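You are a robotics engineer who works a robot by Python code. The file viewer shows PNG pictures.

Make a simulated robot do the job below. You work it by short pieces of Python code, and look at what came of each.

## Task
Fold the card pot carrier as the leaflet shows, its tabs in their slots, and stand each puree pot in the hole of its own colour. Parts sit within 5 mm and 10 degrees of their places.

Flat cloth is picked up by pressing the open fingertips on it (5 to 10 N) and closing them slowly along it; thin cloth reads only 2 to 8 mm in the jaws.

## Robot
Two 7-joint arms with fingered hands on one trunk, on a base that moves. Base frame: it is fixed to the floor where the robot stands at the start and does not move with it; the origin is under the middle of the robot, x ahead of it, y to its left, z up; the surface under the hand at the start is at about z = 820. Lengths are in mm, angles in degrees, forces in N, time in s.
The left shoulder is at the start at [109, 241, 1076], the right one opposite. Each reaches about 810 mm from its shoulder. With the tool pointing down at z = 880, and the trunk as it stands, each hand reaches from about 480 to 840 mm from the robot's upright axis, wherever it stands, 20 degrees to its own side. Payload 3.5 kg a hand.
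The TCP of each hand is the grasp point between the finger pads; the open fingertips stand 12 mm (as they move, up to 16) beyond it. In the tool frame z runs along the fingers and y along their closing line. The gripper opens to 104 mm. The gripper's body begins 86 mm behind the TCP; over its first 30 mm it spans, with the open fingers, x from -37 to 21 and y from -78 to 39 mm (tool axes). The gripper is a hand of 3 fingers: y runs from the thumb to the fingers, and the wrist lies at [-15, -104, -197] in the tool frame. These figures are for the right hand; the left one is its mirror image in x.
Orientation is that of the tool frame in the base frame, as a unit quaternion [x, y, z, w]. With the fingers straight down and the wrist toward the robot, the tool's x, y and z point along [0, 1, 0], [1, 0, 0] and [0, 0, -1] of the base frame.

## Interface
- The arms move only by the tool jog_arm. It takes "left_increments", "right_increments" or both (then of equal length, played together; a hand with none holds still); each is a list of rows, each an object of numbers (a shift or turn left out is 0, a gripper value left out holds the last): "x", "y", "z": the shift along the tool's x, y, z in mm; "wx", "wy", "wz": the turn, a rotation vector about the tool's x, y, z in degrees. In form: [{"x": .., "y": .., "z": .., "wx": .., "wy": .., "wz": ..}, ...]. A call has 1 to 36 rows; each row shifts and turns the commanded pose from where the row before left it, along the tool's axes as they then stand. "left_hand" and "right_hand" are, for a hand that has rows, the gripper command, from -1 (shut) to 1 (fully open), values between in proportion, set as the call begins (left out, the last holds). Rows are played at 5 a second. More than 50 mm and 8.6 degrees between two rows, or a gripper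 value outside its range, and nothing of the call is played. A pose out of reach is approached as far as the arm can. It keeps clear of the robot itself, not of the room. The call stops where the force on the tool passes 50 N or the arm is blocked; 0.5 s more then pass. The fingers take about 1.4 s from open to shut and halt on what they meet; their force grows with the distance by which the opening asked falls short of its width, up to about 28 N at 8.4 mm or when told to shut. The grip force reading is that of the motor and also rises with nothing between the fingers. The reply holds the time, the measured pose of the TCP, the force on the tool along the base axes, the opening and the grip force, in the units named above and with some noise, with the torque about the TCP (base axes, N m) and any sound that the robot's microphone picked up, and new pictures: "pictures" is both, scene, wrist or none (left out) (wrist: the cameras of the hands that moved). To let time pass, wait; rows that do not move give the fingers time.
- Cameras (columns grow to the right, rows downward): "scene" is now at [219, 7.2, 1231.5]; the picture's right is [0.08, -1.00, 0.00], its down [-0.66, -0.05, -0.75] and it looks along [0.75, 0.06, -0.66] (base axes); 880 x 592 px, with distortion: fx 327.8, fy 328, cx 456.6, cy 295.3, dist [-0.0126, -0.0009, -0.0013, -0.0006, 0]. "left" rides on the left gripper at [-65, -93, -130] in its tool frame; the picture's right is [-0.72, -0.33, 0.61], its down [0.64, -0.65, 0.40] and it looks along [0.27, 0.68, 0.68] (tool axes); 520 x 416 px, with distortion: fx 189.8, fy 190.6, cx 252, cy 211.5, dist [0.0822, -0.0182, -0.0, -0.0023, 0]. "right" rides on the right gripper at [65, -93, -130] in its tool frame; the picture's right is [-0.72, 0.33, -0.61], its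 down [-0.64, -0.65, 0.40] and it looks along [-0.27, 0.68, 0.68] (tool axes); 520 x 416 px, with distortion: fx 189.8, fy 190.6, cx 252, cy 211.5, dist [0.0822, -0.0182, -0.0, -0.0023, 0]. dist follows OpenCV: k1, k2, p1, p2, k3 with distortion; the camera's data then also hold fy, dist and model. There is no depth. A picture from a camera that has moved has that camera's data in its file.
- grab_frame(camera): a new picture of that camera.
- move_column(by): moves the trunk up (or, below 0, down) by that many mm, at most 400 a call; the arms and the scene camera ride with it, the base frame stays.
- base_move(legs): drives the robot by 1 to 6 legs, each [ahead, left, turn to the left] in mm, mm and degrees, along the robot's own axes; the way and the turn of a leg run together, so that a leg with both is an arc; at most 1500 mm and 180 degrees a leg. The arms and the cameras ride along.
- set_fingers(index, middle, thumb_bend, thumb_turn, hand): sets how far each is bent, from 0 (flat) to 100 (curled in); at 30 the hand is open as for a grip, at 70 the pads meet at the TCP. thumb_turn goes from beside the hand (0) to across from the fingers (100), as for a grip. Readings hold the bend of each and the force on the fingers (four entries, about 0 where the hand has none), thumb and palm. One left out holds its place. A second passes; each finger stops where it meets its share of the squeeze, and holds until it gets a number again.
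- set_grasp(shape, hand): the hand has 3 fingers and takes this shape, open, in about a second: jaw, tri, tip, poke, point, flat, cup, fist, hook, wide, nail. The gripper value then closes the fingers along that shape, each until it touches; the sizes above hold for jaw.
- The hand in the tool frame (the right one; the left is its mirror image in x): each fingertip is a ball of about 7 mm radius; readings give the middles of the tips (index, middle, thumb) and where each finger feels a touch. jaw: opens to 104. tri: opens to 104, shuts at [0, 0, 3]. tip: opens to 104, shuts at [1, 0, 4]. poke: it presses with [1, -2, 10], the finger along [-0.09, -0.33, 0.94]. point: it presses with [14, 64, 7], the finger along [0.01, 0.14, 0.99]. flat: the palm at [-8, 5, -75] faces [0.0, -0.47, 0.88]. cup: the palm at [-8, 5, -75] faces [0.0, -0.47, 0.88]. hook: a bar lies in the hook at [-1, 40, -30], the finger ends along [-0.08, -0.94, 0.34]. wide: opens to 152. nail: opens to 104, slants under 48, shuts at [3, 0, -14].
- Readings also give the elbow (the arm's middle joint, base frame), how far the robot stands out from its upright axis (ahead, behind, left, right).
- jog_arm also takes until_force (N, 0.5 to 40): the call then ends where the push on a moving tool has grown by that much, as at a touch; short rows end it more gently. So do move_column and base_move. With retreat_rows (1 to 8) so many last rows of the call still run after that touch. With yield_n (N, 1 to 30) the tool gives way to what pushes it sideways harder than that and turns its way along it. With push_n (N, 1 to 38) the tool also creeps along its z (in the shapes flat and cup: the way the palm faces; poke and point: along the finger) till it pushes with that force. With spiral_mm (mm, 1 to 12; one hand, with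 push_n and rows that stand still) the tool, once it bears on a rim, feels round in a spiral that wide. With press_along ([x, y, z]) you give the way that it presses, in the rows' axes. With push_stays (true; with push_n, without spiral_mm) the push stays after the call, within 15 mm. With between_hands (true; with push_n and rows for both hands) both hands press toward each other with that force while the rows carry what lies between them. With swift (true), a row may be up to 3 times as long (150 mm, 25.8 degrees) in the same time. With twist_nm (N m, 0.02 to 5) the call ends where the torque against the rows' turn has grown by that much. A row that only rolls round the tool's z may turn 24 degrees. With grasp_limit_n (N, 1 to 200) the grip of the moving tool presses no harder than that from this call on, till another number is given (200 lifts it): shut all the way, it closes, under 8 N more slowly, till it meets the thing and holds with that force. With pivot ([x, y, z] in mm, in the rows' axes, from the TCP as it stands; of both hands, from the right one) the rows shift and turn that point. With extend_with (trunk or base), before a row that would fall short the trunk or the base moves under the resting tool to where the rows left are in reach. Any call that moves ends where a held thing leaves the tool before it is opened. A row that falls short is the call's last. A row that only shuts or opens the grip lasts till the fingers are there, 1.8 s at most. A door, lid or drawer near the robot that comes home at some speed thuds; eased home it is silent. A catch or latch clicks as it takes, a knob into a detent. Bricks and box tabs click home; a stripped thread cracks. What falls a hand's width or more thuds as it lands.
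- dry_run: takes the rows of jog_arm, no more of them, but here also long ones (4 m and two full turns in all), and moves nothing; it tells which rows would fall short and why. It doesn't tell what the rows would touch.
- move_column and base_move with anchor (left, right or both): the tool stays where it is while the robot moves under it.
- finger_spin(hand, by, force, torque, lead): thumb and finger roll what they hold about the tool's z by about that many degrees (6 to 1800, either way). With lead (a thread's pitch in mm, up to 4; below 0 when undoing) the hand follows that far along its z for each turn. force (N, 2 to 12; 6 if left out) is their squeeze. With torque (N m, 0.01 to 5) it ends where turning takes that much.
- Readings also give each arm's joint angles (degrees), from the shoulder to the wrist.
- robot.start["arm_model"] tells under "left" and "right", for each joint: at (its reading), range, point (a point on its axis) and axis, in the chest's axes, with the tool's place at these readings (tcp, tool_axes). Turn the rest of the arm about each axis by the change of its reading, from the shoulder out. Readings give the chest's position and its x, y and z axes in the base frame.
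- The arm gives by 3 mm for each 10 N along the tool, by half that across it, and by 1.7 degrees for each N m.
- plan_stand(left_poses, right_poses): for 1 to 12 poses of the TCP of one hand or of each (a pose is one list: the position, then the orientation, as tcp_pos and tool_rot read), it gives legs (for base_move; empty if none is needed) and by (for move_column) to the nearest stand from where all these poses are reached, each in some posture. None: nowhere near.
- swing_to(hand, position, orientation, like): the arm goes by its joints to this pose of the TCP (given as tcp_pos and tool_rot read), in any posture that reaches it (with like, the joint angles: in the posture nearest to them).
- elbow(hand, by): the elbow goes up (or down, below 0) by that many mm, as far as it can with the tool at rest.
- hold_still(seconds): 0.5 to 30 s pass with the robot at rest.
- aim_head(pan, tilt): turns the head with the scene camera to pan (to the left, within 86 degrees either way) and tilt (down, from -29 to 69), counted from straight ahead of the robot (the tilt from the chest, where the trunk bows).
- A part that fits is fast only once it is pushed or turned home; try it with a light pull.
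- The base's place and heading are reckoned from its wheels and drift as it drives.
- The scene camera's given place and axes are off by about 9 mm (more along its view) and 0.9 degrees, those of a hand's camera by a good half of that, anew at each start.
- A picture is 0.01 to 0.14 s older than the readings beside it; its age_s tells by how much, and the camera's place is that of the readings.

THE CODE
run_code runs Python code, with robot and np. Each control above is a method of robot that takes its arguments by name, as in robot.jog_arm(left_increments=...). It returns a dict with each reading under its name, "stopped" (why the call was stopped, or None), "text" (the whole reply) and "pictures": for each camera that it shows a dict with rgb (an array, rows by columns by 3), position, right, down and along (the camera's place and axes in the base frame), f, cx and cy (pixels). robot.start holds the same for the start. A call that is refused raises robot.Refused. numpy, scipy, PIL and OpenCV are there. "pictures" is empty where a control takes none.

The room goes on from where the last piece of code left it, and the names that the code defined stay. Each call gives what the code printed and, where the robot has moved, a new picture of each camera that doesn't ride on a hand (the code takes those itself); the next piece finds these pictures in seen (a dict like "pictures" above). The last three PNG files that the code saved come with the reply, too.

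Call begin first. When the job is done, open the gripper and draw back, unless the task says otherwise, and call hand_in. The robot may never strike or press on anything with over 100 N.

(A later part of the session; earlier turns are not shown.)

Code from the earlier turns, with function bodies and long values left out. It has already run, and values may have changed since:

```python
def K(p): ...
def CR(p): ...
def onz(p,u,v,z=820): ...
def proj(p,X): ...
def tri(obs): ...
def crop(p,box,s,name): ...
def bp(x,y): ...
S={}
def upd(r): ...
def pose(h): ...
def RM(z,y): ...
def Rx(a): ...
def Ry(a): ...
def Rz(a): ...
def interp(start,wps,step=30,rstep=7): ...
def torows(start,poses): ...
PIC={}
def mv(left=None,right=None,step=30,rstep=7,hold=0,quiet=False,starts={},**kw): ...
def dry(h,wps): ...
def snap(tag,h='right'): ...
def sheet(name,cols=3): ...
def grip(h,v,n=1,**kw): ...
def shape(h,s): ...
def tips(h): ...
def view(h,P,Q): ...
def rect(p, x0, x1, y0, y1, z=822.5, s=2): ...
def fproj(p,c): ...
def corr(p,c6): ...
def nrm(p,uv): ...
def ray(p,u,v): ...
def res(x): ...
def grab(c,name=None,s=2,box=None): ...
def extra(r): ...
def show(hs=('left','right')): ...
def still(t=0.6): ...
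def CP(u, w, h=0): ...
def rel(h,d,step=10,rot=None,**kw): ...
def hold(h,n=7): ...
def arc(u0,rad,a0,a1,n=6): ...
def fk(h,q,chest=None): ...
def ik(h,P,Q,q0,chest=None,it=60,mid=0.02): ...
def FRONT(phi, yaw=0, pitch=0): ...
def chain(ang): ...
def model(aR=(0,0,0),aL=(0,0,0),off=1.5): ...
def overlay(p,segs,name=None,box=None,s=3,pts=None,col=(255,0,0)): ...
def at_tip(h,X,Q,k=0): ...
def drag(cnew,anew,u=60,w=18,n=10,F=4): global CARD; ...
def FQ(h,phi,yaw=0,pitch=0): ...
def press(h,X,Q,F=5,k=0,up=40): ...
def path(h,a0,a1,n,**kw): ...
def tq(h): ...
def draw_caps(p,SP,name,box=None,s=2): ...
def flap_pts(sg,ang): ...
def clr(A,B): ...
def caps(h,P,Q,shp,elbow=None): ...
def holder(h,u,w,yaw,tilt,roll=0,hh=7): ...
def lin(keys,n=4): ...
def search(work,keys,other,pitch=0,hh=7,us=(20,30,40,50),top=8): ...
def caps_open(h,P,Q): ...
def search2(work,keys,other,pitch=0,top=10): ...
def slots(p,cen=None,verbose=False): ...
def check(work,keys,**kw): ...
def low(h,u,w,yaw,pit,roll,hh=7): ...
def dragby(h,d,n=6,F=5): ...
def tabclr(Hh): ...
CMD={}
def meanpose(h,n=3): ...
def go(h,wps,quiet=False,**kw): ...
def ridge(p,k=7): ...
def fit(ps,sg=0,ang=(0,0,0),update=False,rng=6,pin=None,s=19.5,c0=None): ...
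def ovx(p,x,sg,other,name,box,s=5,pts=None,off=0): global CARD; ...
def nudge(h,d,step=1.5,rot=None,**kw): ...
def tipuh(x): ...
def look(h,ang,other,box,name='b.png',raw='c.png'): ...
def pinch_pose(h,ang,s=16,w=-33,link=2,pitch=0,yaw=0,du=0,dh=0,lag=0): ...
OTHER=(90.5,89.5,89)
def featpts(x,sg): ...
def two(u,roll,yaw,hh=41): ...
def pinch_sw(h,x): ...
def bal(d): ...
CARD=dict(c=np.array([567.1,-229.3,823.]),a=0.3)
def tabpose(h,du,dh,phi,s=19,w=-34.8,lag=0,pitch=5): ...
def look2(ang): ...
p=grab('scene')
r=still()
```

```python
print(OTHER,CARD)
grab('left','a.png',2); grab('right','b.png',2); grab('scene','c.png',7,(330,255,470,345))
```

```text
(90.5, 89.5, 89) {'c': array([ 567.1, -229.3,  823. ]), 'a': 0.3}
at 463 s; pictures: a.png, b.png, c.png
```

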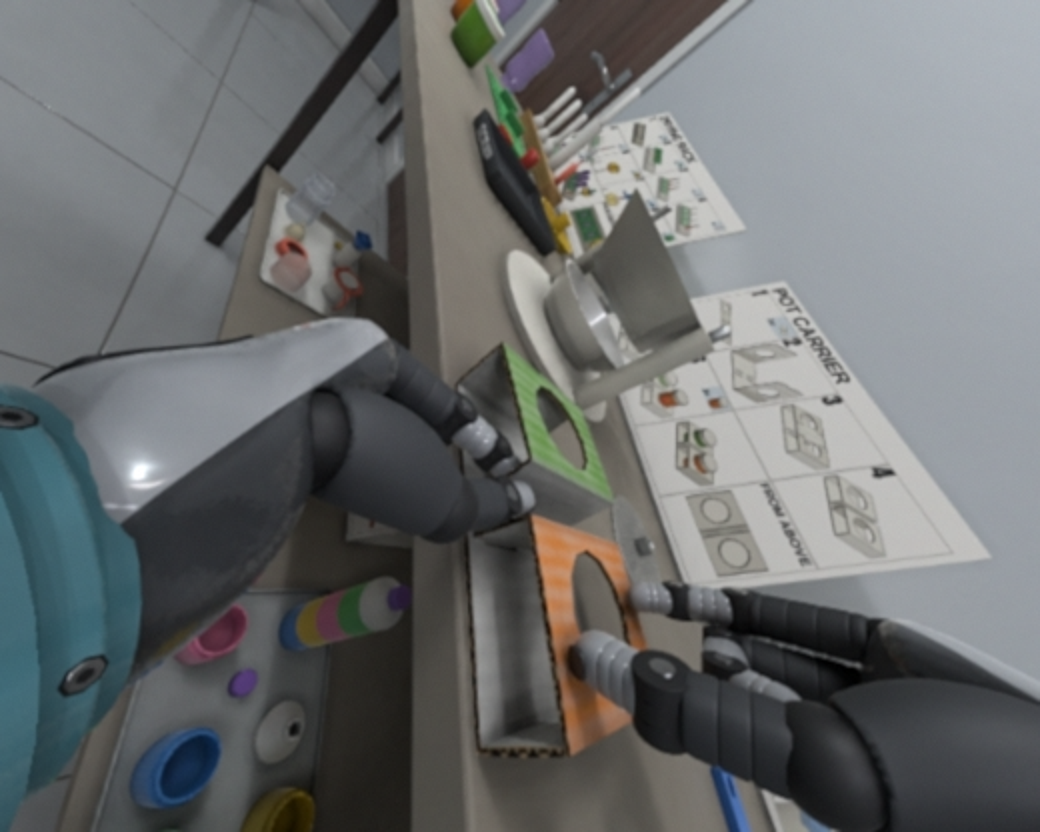

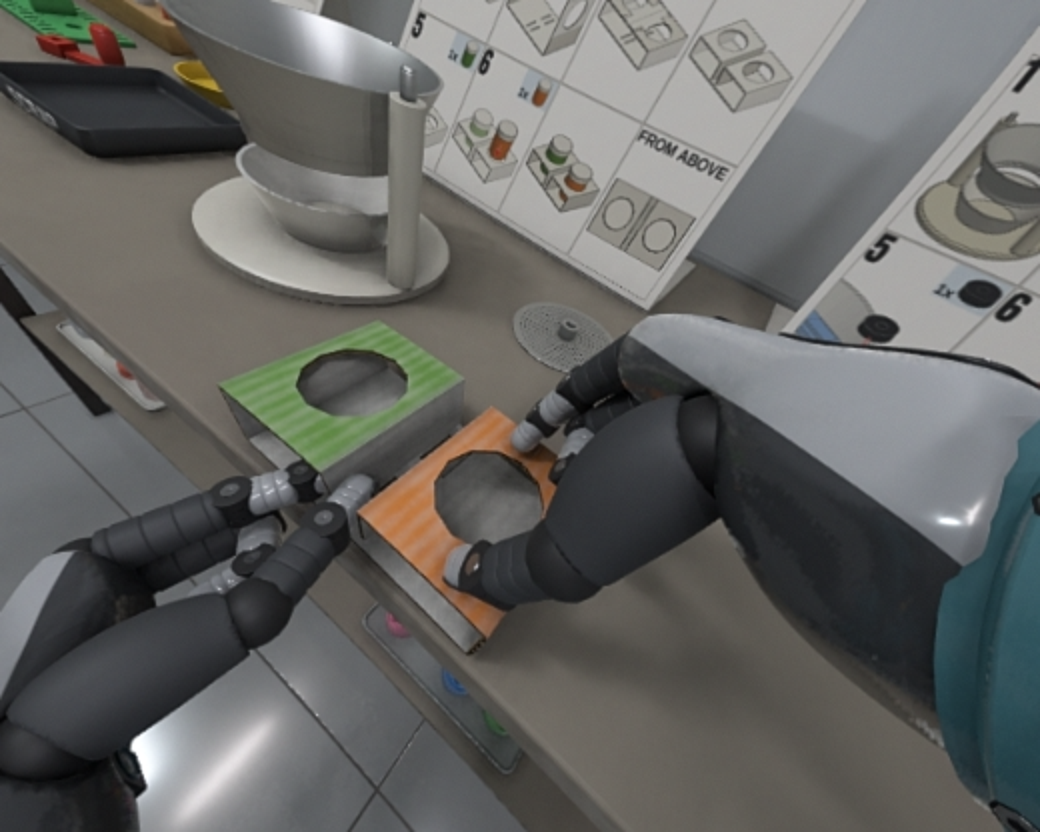

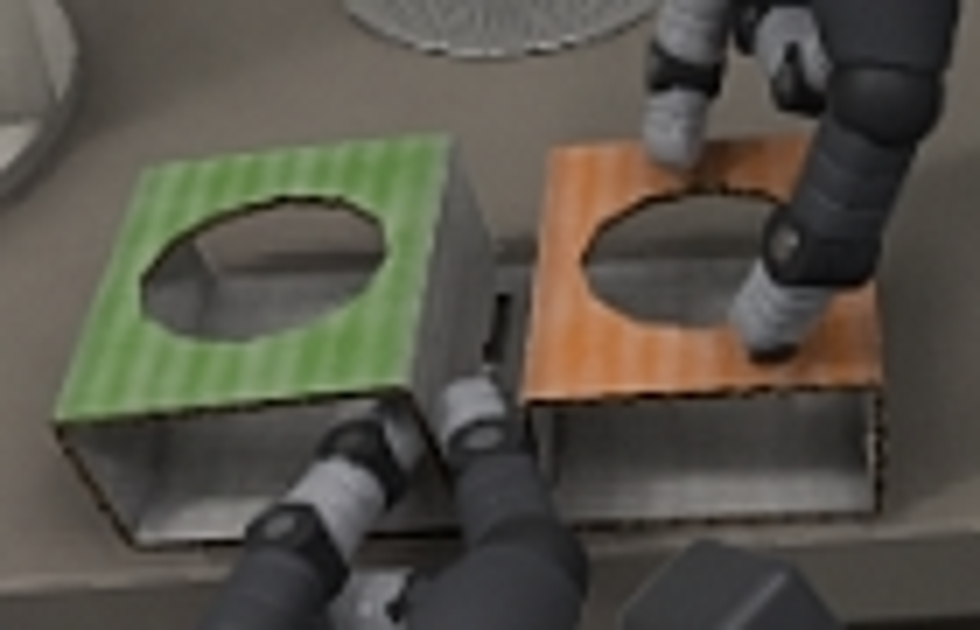

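```python
x=fit([PIC['left'],PIC['right']],-1,(72,105,80),rng=2,pin='left',s=18.7);print('tab',tipuh(x),pinch_sw('left',x))
ovx(PIC['right'],x,-1,OTHER,'a.png',(100,150,280,330),6,off=-1.5)
x2=fit([PIC['scene']],-1,x[3:],rng=4);print('tab',tipuh(x2))
ovx(PIC['scene'],x2,-1,OTHER,'b.png',(330,255,470,345),7,off=-1.5)
crop(PIC['right'],(160,190,250,270),11,'c.png')
print(tips('left'))
```

```text
fit [ 565.9 -230.8   -1.8   73.2  103.6   75.1] -37.6
tab [6.8 1.3] (np.float64(16.8), np.float64(-32.4), np.float64(-0.5))
fit [ 567.6 -229.4   -0.3   75.9   99.8   83.1] -40.4
tab [9.5 2. ]
[[ 535.7 -210.3  840.8]
 [ 472.  -214.8  830.4]
 [ 532.2 -223.   843.3]]
at 463 s; pictures: a.png, b.png, c.png
```

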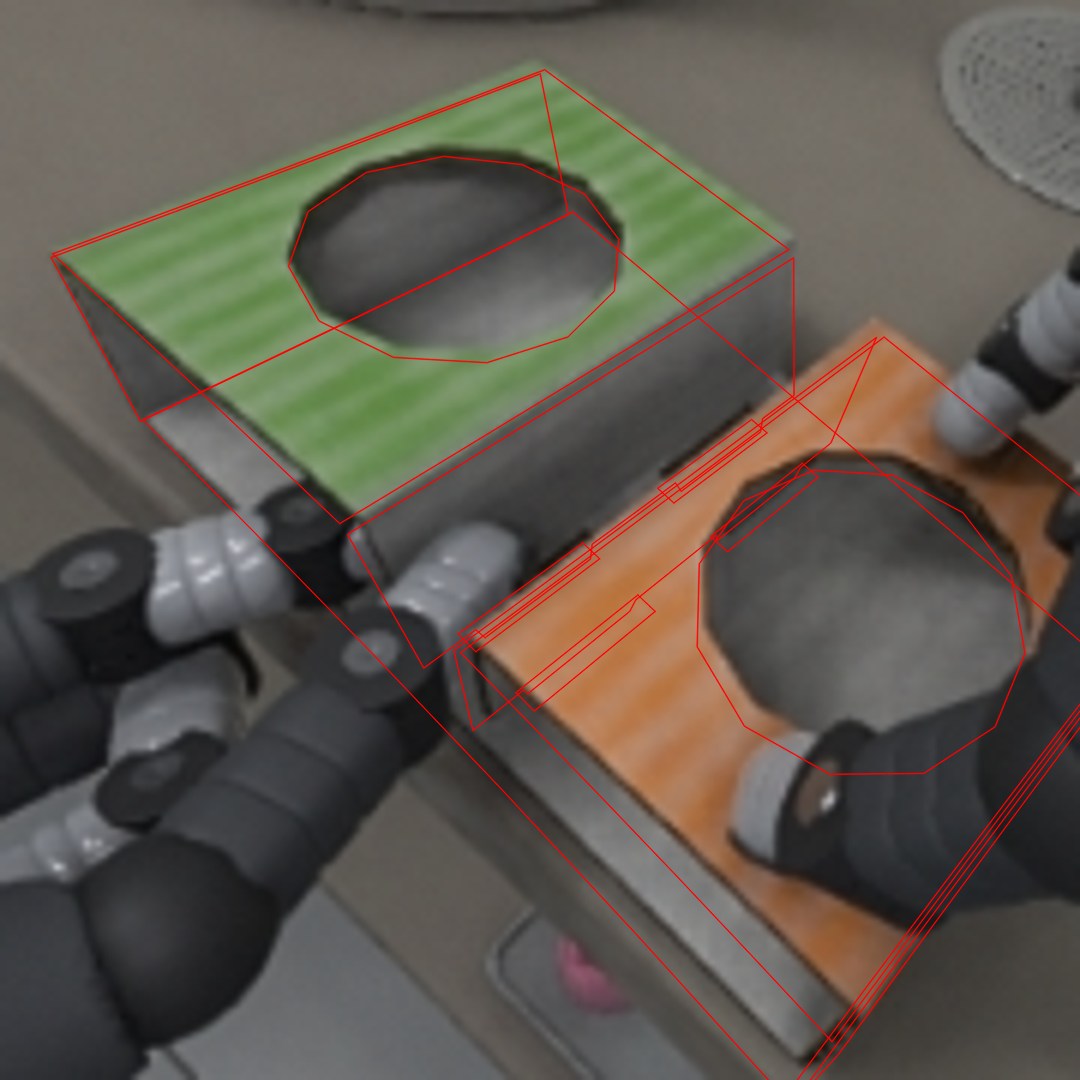

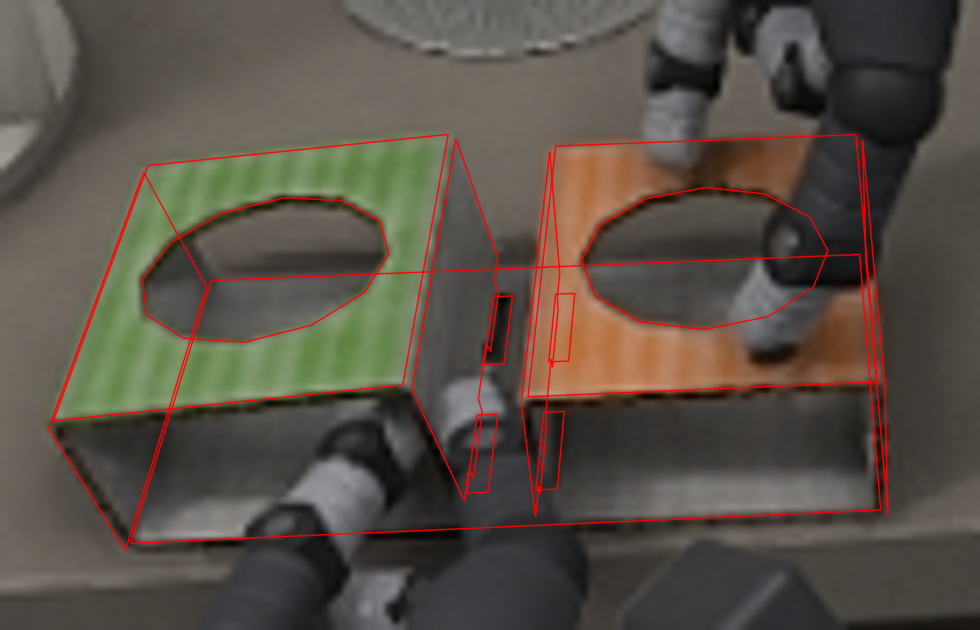

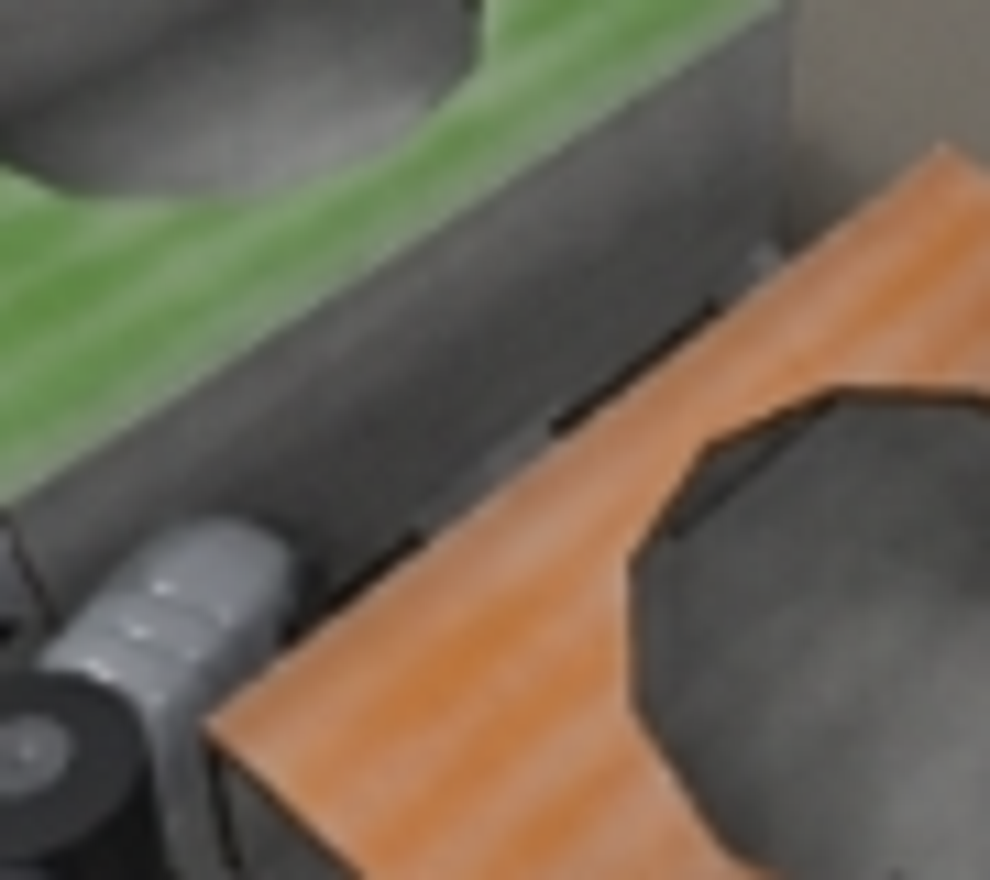

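```python
r=nudge('left',[0,0,3.],hold=2)
r=nudge('left',[0,-0.3,0],rot=Rx(-5),hold=3);print(r.get('left_mean force'))
def look3(ang):
    p=grab('scene');x=fit([p],-1,ang,rng=2);print('tab',tipuh(x),'sum',x[3:].sum())
    ovx(p,x,-1,OTHER,'b.png',(330,255,470,345),7,off=-1.5);crop(p,(375,268,425,340),14,'a.png')
    crop(grab('right'),(160,190,250,270),11,'c.png');return x
x2=look3(x2[3:])
```

```text
left p [ 530.8 -215.   843.5] z [1.0, -0.08, 0.03] y [0.09, 0.94, -0.33] F [0.1, 1.5, 1.7] w 0.0 ff [10.8, 0.0, 0.1, 0.0, 16.5, 0.1] q [116, -2, -121, 98, 32, -115, -121] elb [328, -61, 1001]
   err [1.2 0.5 1.5]
left p [ 530.3 -216.   842.4] z [1.0, -0.09, 0.04] y [0.09, 0.91, -0.4] F [0.6, -0.7, 0.3] w 0.8 ff [10.1, 0.1, 0.1, 0.0, 14.4, 0.1] q [115, 0, -119, 99, 32, -114, -119] elb [329, -59, 999]
   err [ 0.7 -0.2  0.4]
[0.97, -0.67, 0.14]
fit [ 567.4 -229.9   -0.6   74.2  100.3   78.5] -36.0
tab [7.1 3.9] sum 253.05427384957264
at 465 s; pictures: scene, b.png, a.png, c.png
```

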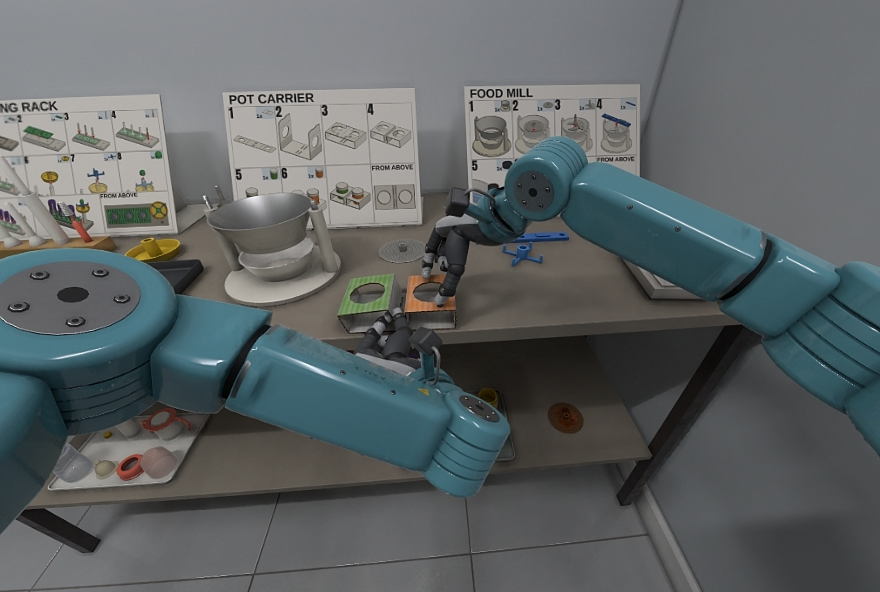

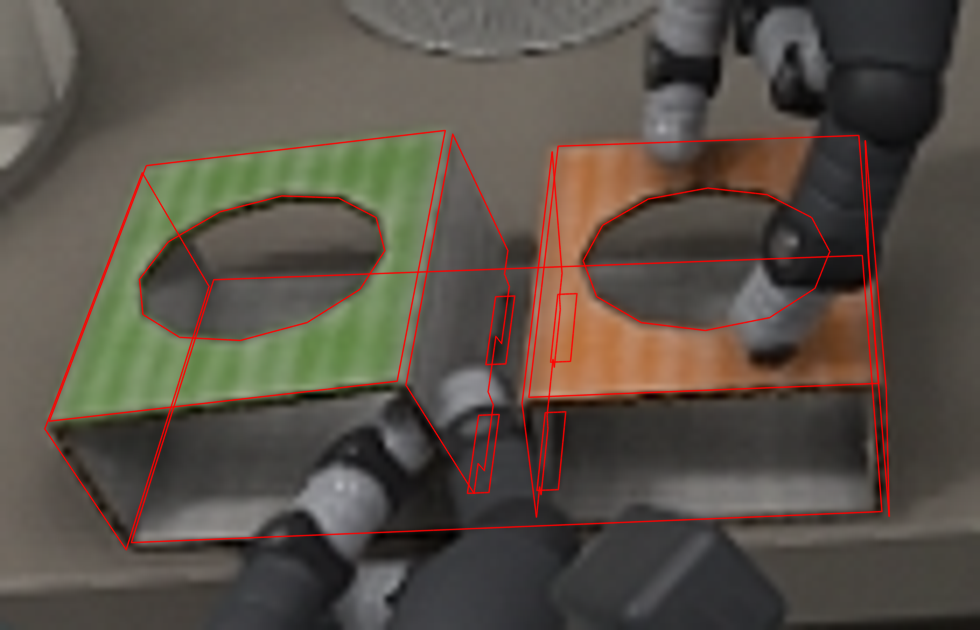

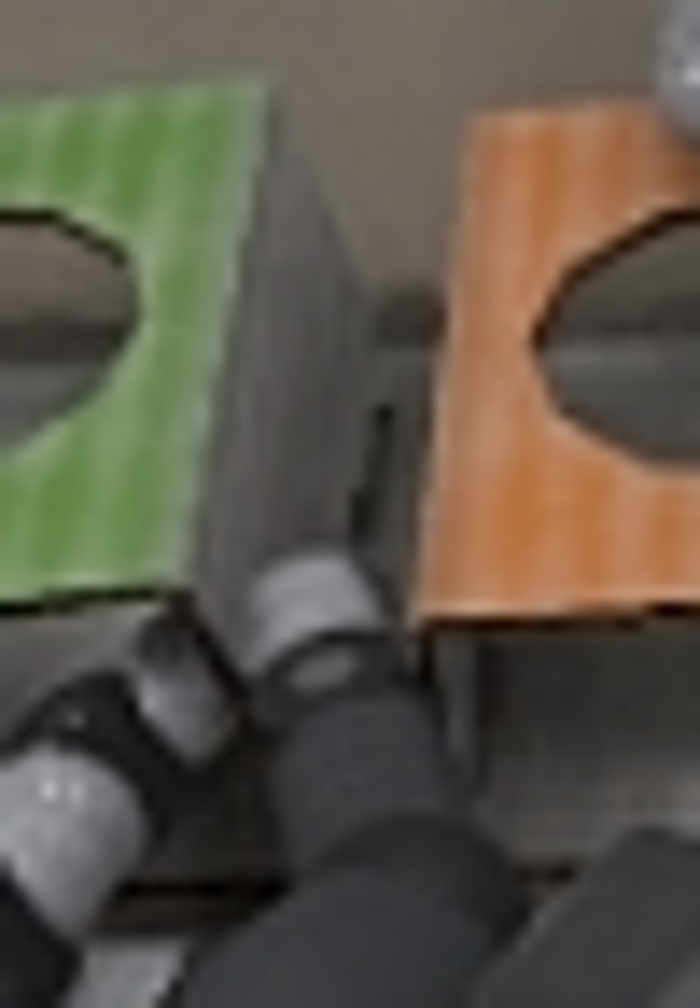

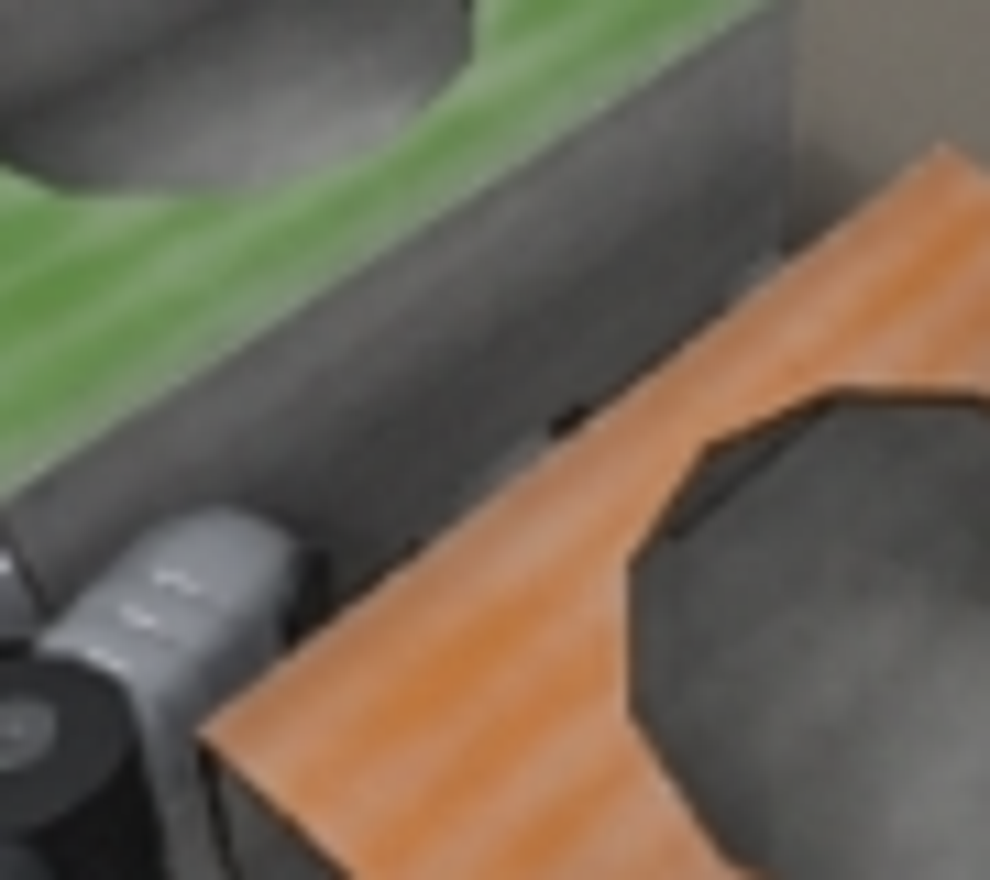

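```python
for i in range(7):
    r=nudge('left',[0,0,-1.4],hold=3,quiet=True);F=np.array(r.get('left_mean force'));print(pose('left')[0],F,S['left_width'])
    if 'click' in r['text'] or F[2]>3.5: break
x2=look3(x2[3:])
```

```text
[ 530.1 -216.2  842.1] [ 0.7 -0.2  1.1] 0.8
[ 530.8 -215.   837.5] [-0.4  0.4  1.3] 0.8
[ 530.5 -215.9  837.3] [-1.1  0.7  1.8] 0.8
>> heard: click, click
[ 532.3 -216.5  836. ] [-2.9  1.2  2.2] 0.8
fit [ 567.7 -230.3   -0.6   74.1  104.9   74.9] -35.8
tab [ 7.4 -1.7] sum 253.9301029228888
at 471 s; pictures: scene, b.png, a.png, c.png
```

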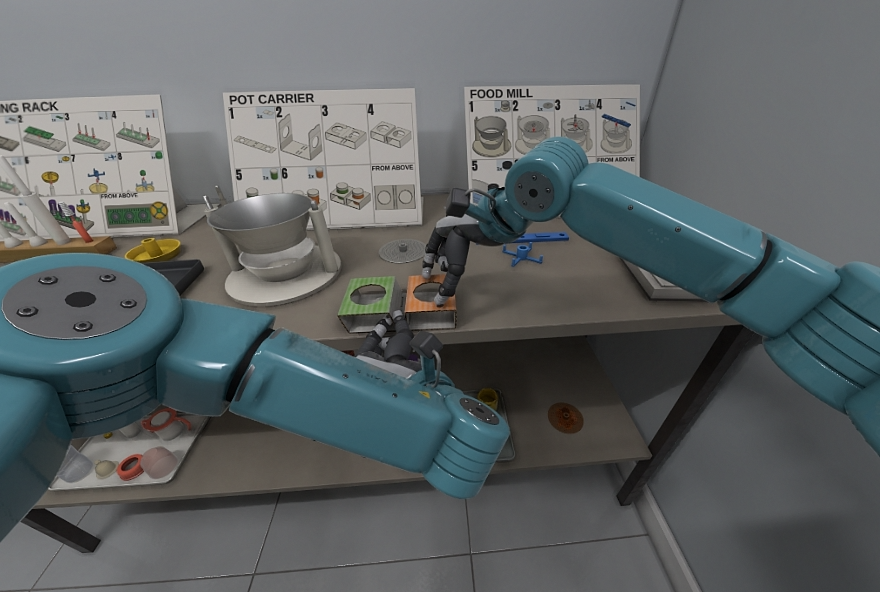

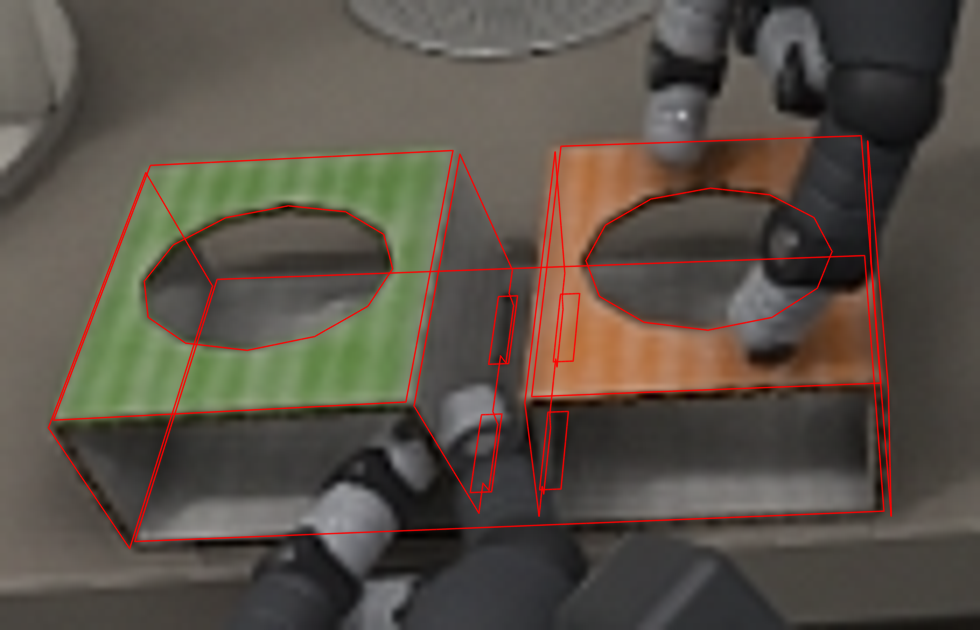

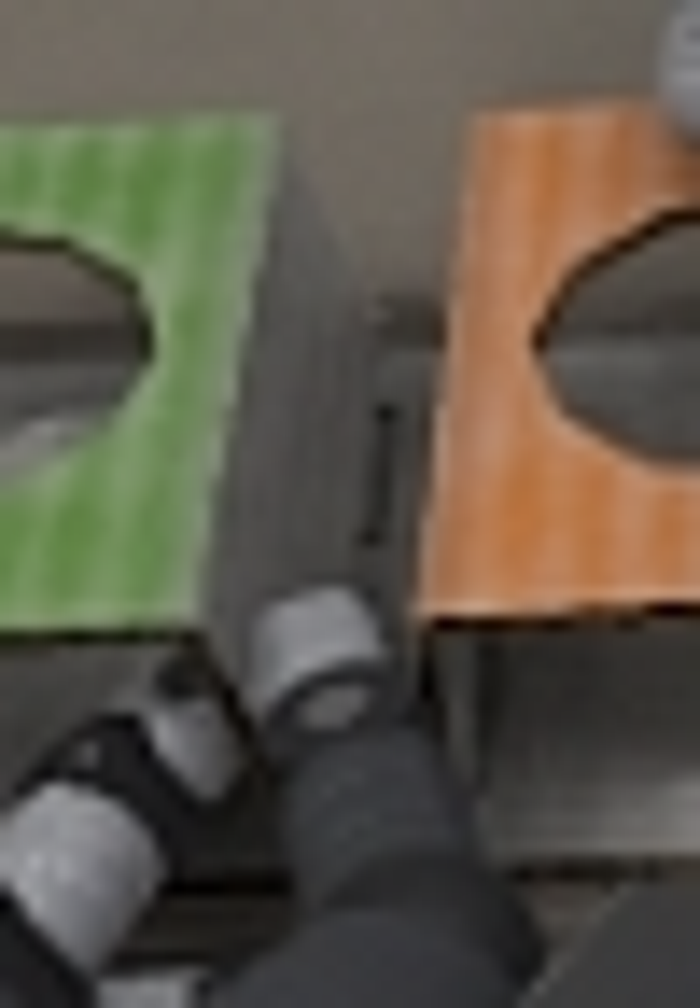

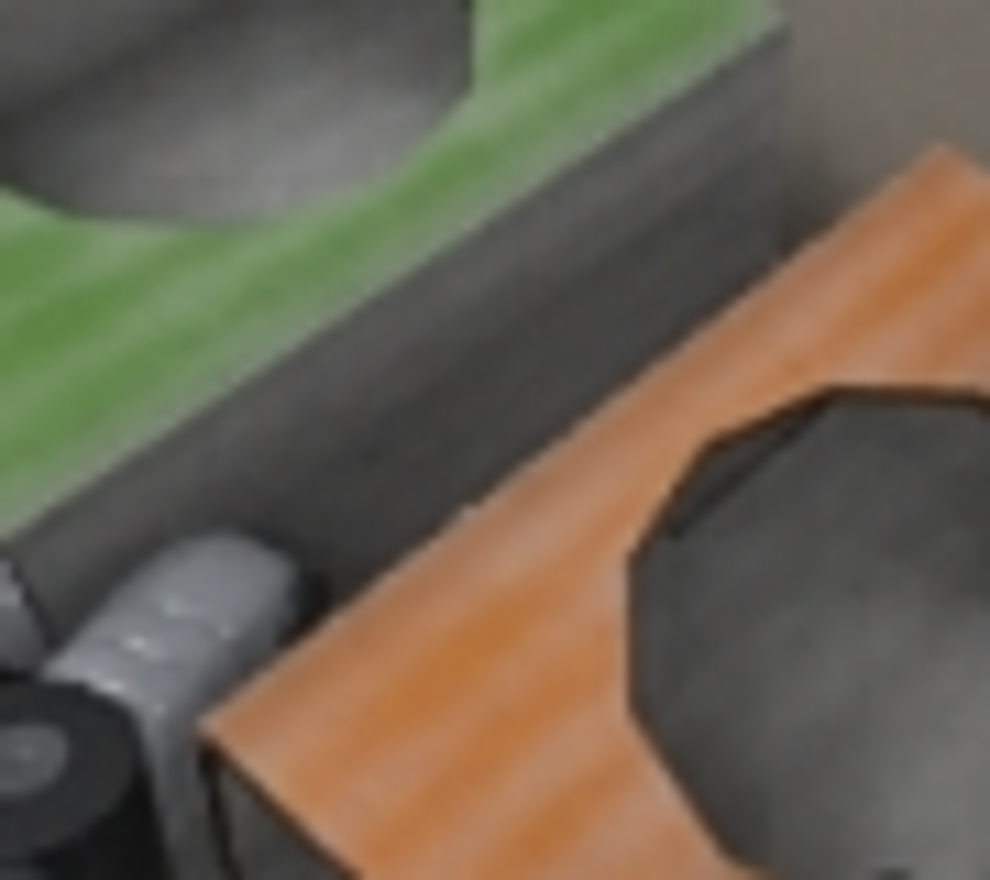

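```python
r=nudge('left',[-0.5,0.3,-1.2],hold=3);print(r.get('left_mean force'))
r=nudge('left',[-0.5,1.5,0.5],hold=4,left_hand=-0.85);print(r.get('left_mean force'),tips('left'))
x2=look3(x2[3:])
```

```text
left p [ 532.2 -216.5  835.6] z [1.0, -0.08, 0.04] y [0.09, 0.91, -0.4] F [-0.6, 1.2, 3.2] w 0.9 ff [10.8, 0.0, 0.0, 0.2, 18.0, 0.0] q [115, 0, -120, 98, 31, -114, -118] elb [330, -56, 994]
   err [ 3.1 -1.   0.4]
[-1.57, 0.84, 3.79]
left p [ 529.6 -215.3  835.5] z [1.0, -0.08, 0.04] y [0.09, 0.91, -0.4] F [-1.3, 3.2, 1.4] w 9.7 ff [3.4, 0.1, 0.0, 0.1, 22.6, 0.1] q [115, 0, -120, 99, 31, -114, -118] elb [331, -56, 994]
   err [ 1.  -1.3 -0.2]
[-0.92, 3.06, 0.82] [[ 532.7 -208.4  834.1]
 [ 470.5 -215.2  826.2]
 [ 530.7 -224.7  840.3]]
fit [ 567.2 -230.5    0.3   73.4  105.8   74.4] -36.7
tab [ 7.6 -1.9] sum 253.50638467370385
at 475 s; pictures: scene, b.png, a.png, c.png
```

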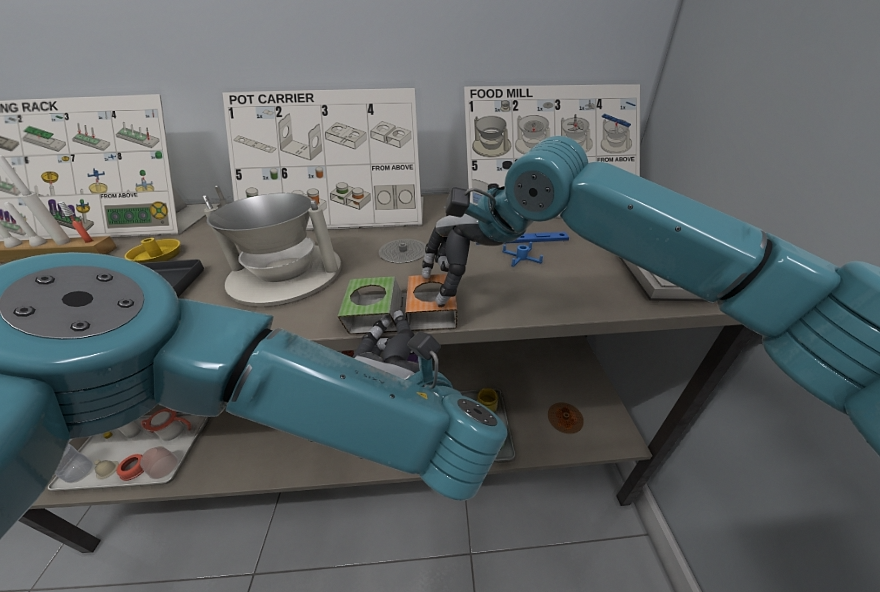

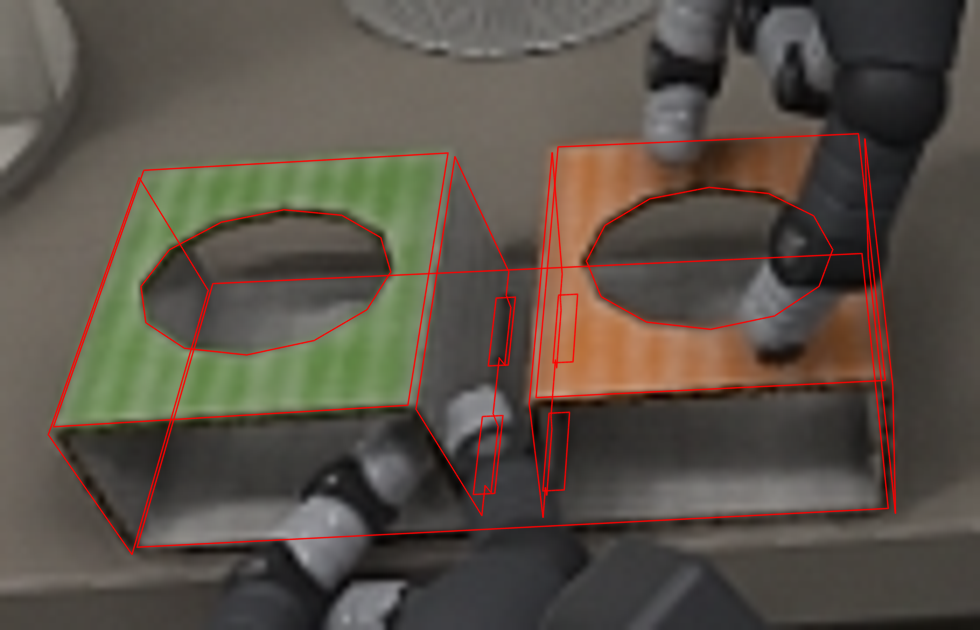

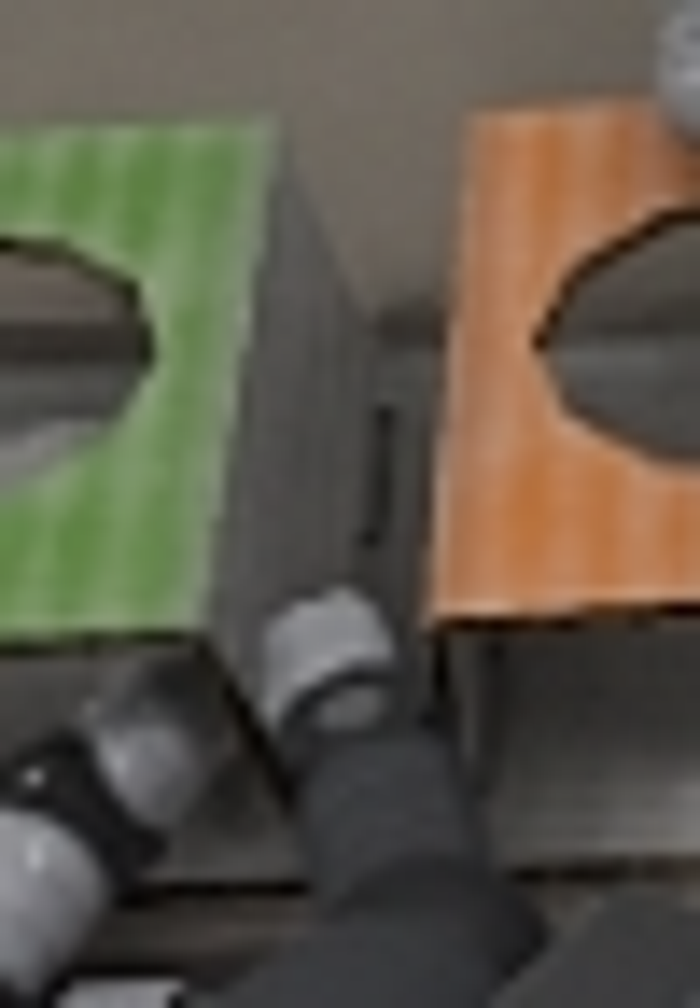

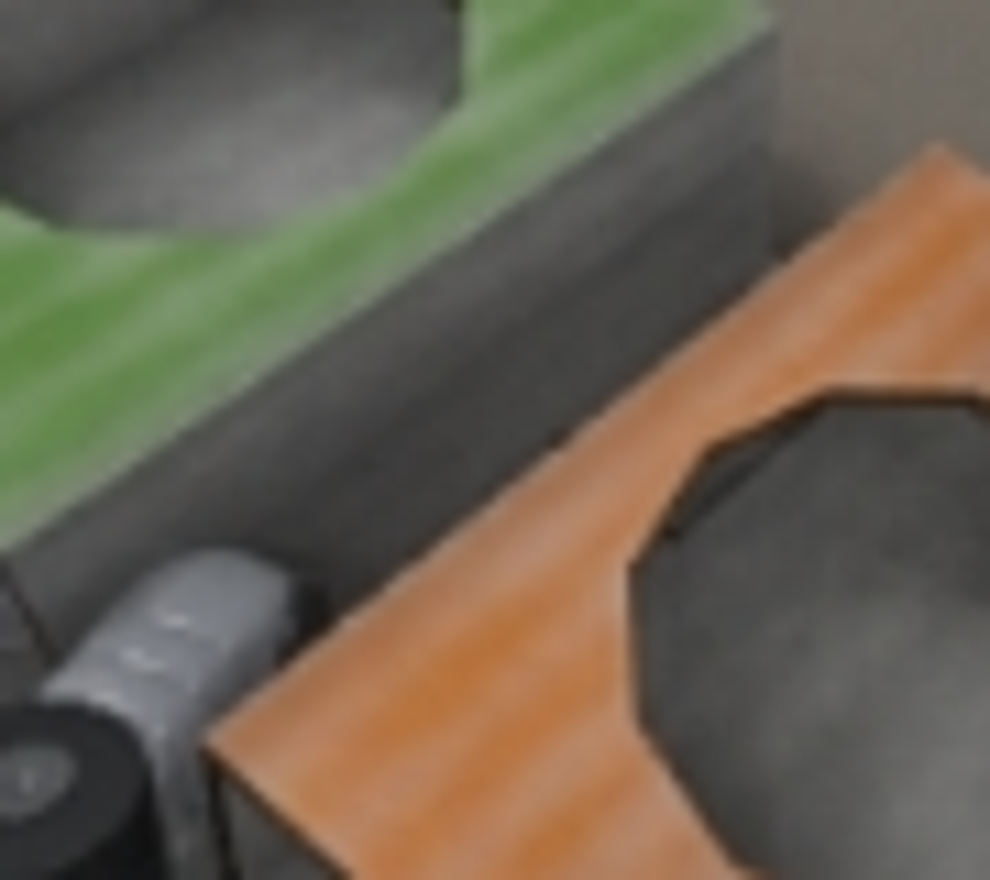

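```python
def bal(d,F=8):
    r=upd(robot.jog_arm(right_increments=[{'wx':d/2}]*2+[{'z':0.}]*3,push_n=F,press_along=[float(v) for v in pose('right')[1].inv().apply([0,0,-1.])],push_stays=True));extra(r);print(S['right_finger forces'],S['right_force'])
bal(0,12)
for i in range(3):
    r=nudge('left',[-2.,0.5,0.7],rot=Rx(3),hold=3,quiet=True,step=0.7);F=np.array(r.get('left_mean force'));print(pose('left')[0],F,S['left_finger forces'],'R',S['right_force'],pose('right')[0])
    if F[0]>9: break
x2=look3(x2[3:])
```

```text
[4.7, 0.1, 0.0, 0.0, 8.5, 0.1] [0.8, -2.7, 13.3]
>> heard: click, click
[ 527.8 -213.4  836.8] [ 0.4  0.9 -0.1] [0.0, 0.1, 0.0, 0.0, 2.9, 0.0] R [1.1, -2.5, 13.0] [ 567.4 -277.1  868.6]
[ 528.  -213.3  836.6] [ 0.2 -1.   0.2] [0.0, 0.0, 0.1, 0.0, 1.3, 0.1] R [0.2, -0.3, 12.0] [ 567.2 -276.3  868.8]
[ 524.4 -214.6  838. ] [-0.3 -0.5  0.1] [0.1, 0.0, 0.0, 0.0, 0.9, 0.0] R [1.0, -0.6, 12.2] [ 565.9 -277.9  868.6]
fit [ 566.2 -229.4    1.1   74.9  100.    83.3] -38.8
tab [9.8 2.7] sum 258.2442861331428
at 482 s; pictures: scene, b.png, a.png, c.png
```

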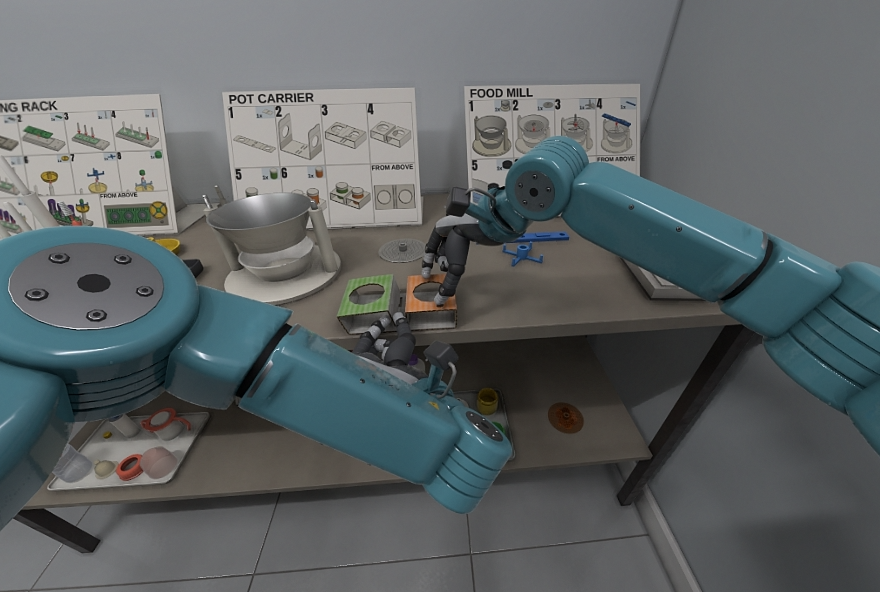

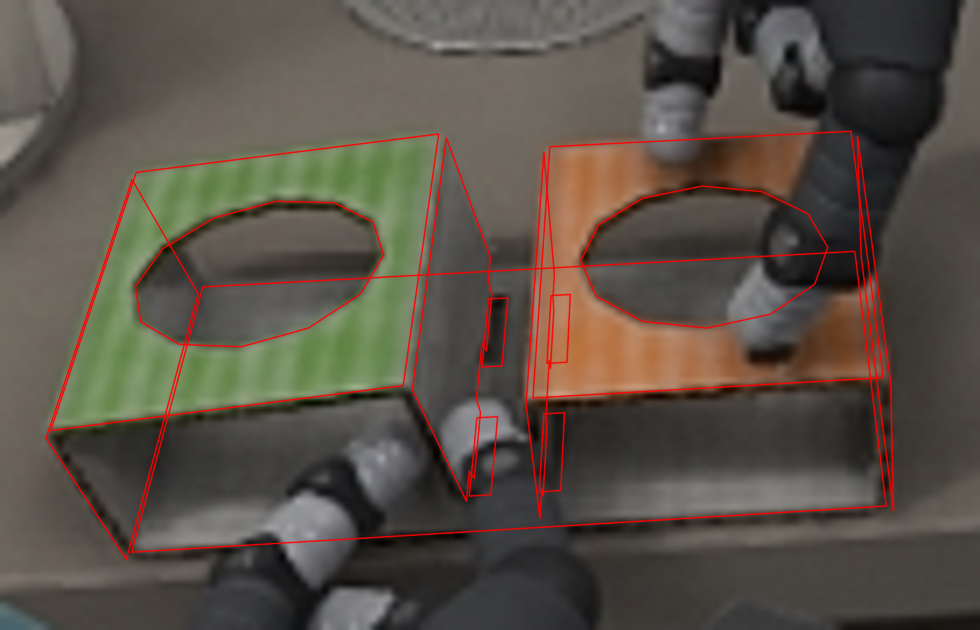

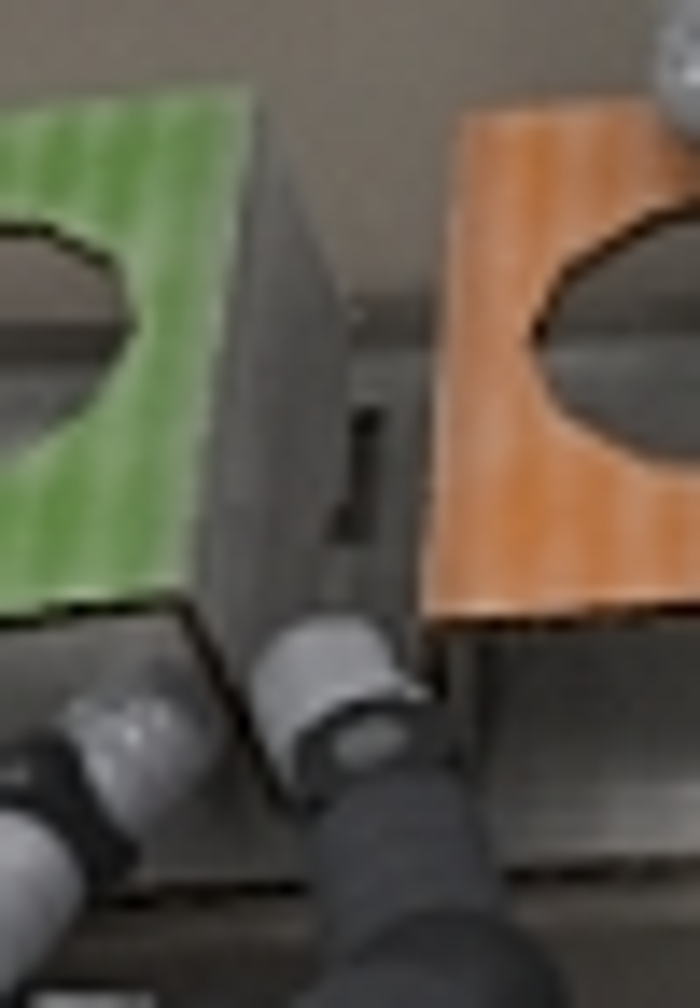

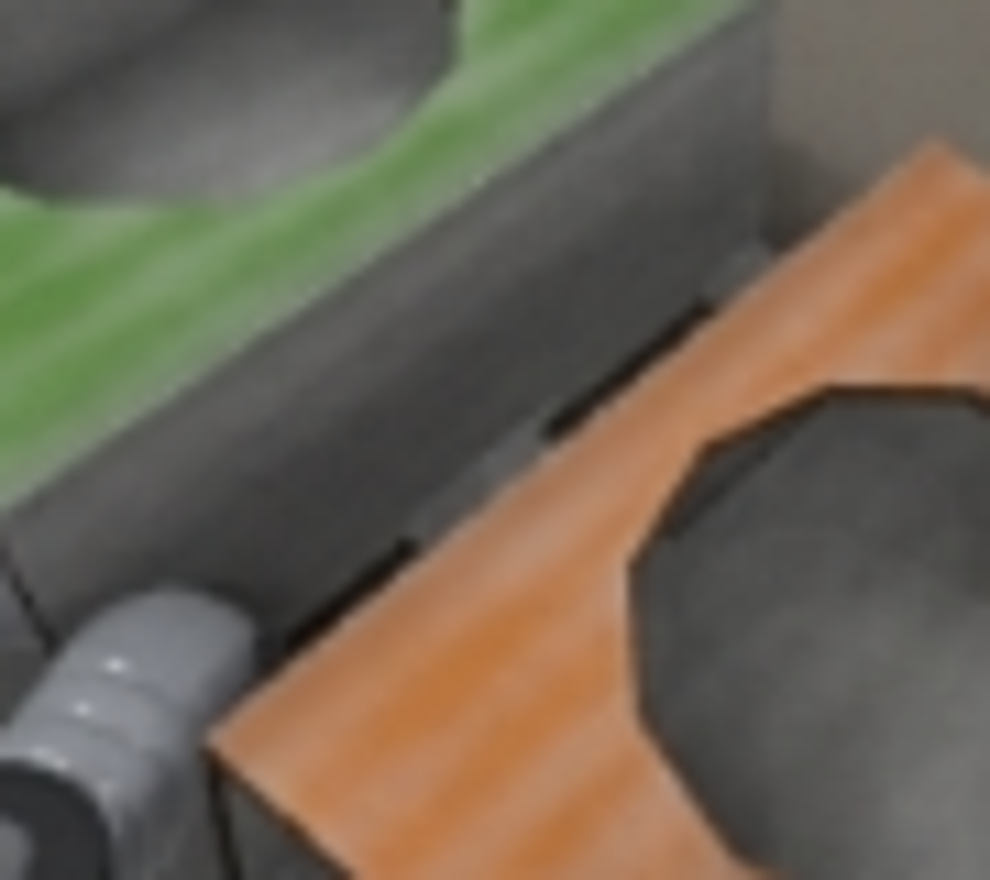

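```python
print(tips('left'),CMD['left'][0])
r=nudge('left',[1.5,-1.5,0],hold=6,left_hand=-1.,grasp_limit_n=9,step=0.8);print(r.get('left_mean force'),tips('left'),S.get('left_touch'))
bal(0,8)
x2=look3(x2[3:]);print(pinch_sw('left',x2))
```

```text
[[ 527.2 -207.3  836.1]
 [ 465.3 -213.2  828.8]
 [ 524.9 -225.7  841.9]] [ 522.6 -212.5  837.8]
left p [ 525.1 -215.5  838.5] z [1.0, -0.09, 0.03] y [0.09, 0.96, -0.26] F [-1.0, -0.8, 0.6] w 5.0 ff [6.0, 0.1, 0.0, 0.0, 6.4, 0.1] q [119, -5, -126, 98, 37, -115, -119] elb [325, -80, 1012]
   err [ 1.  -1.5  0.7]
[-0.82, -0.38, 0.23] [[ 528.3 -211.4  839. ]
 [ 467.7 -216.   828.9]
 [ 526.4 -224.1  841.9]] [[-2.3, -0.1, 4.2], None, [-0.4, -3.5, 0.1]]
[1.3, 0.1, 0.0, 0.0, 7.6, 0.1] [0.3, -0.1, 9.3]
fit [ 566.2 -229.8    0.7   74.9  101.5   81.6] -37.5
tab [9.5 0.9] sum 258.0125578635949
(np.float64(19.2), np.float64(-38.7), np.float64(0.6))
at 486 s; pictures: scene, b.png, a.png, c.png
```

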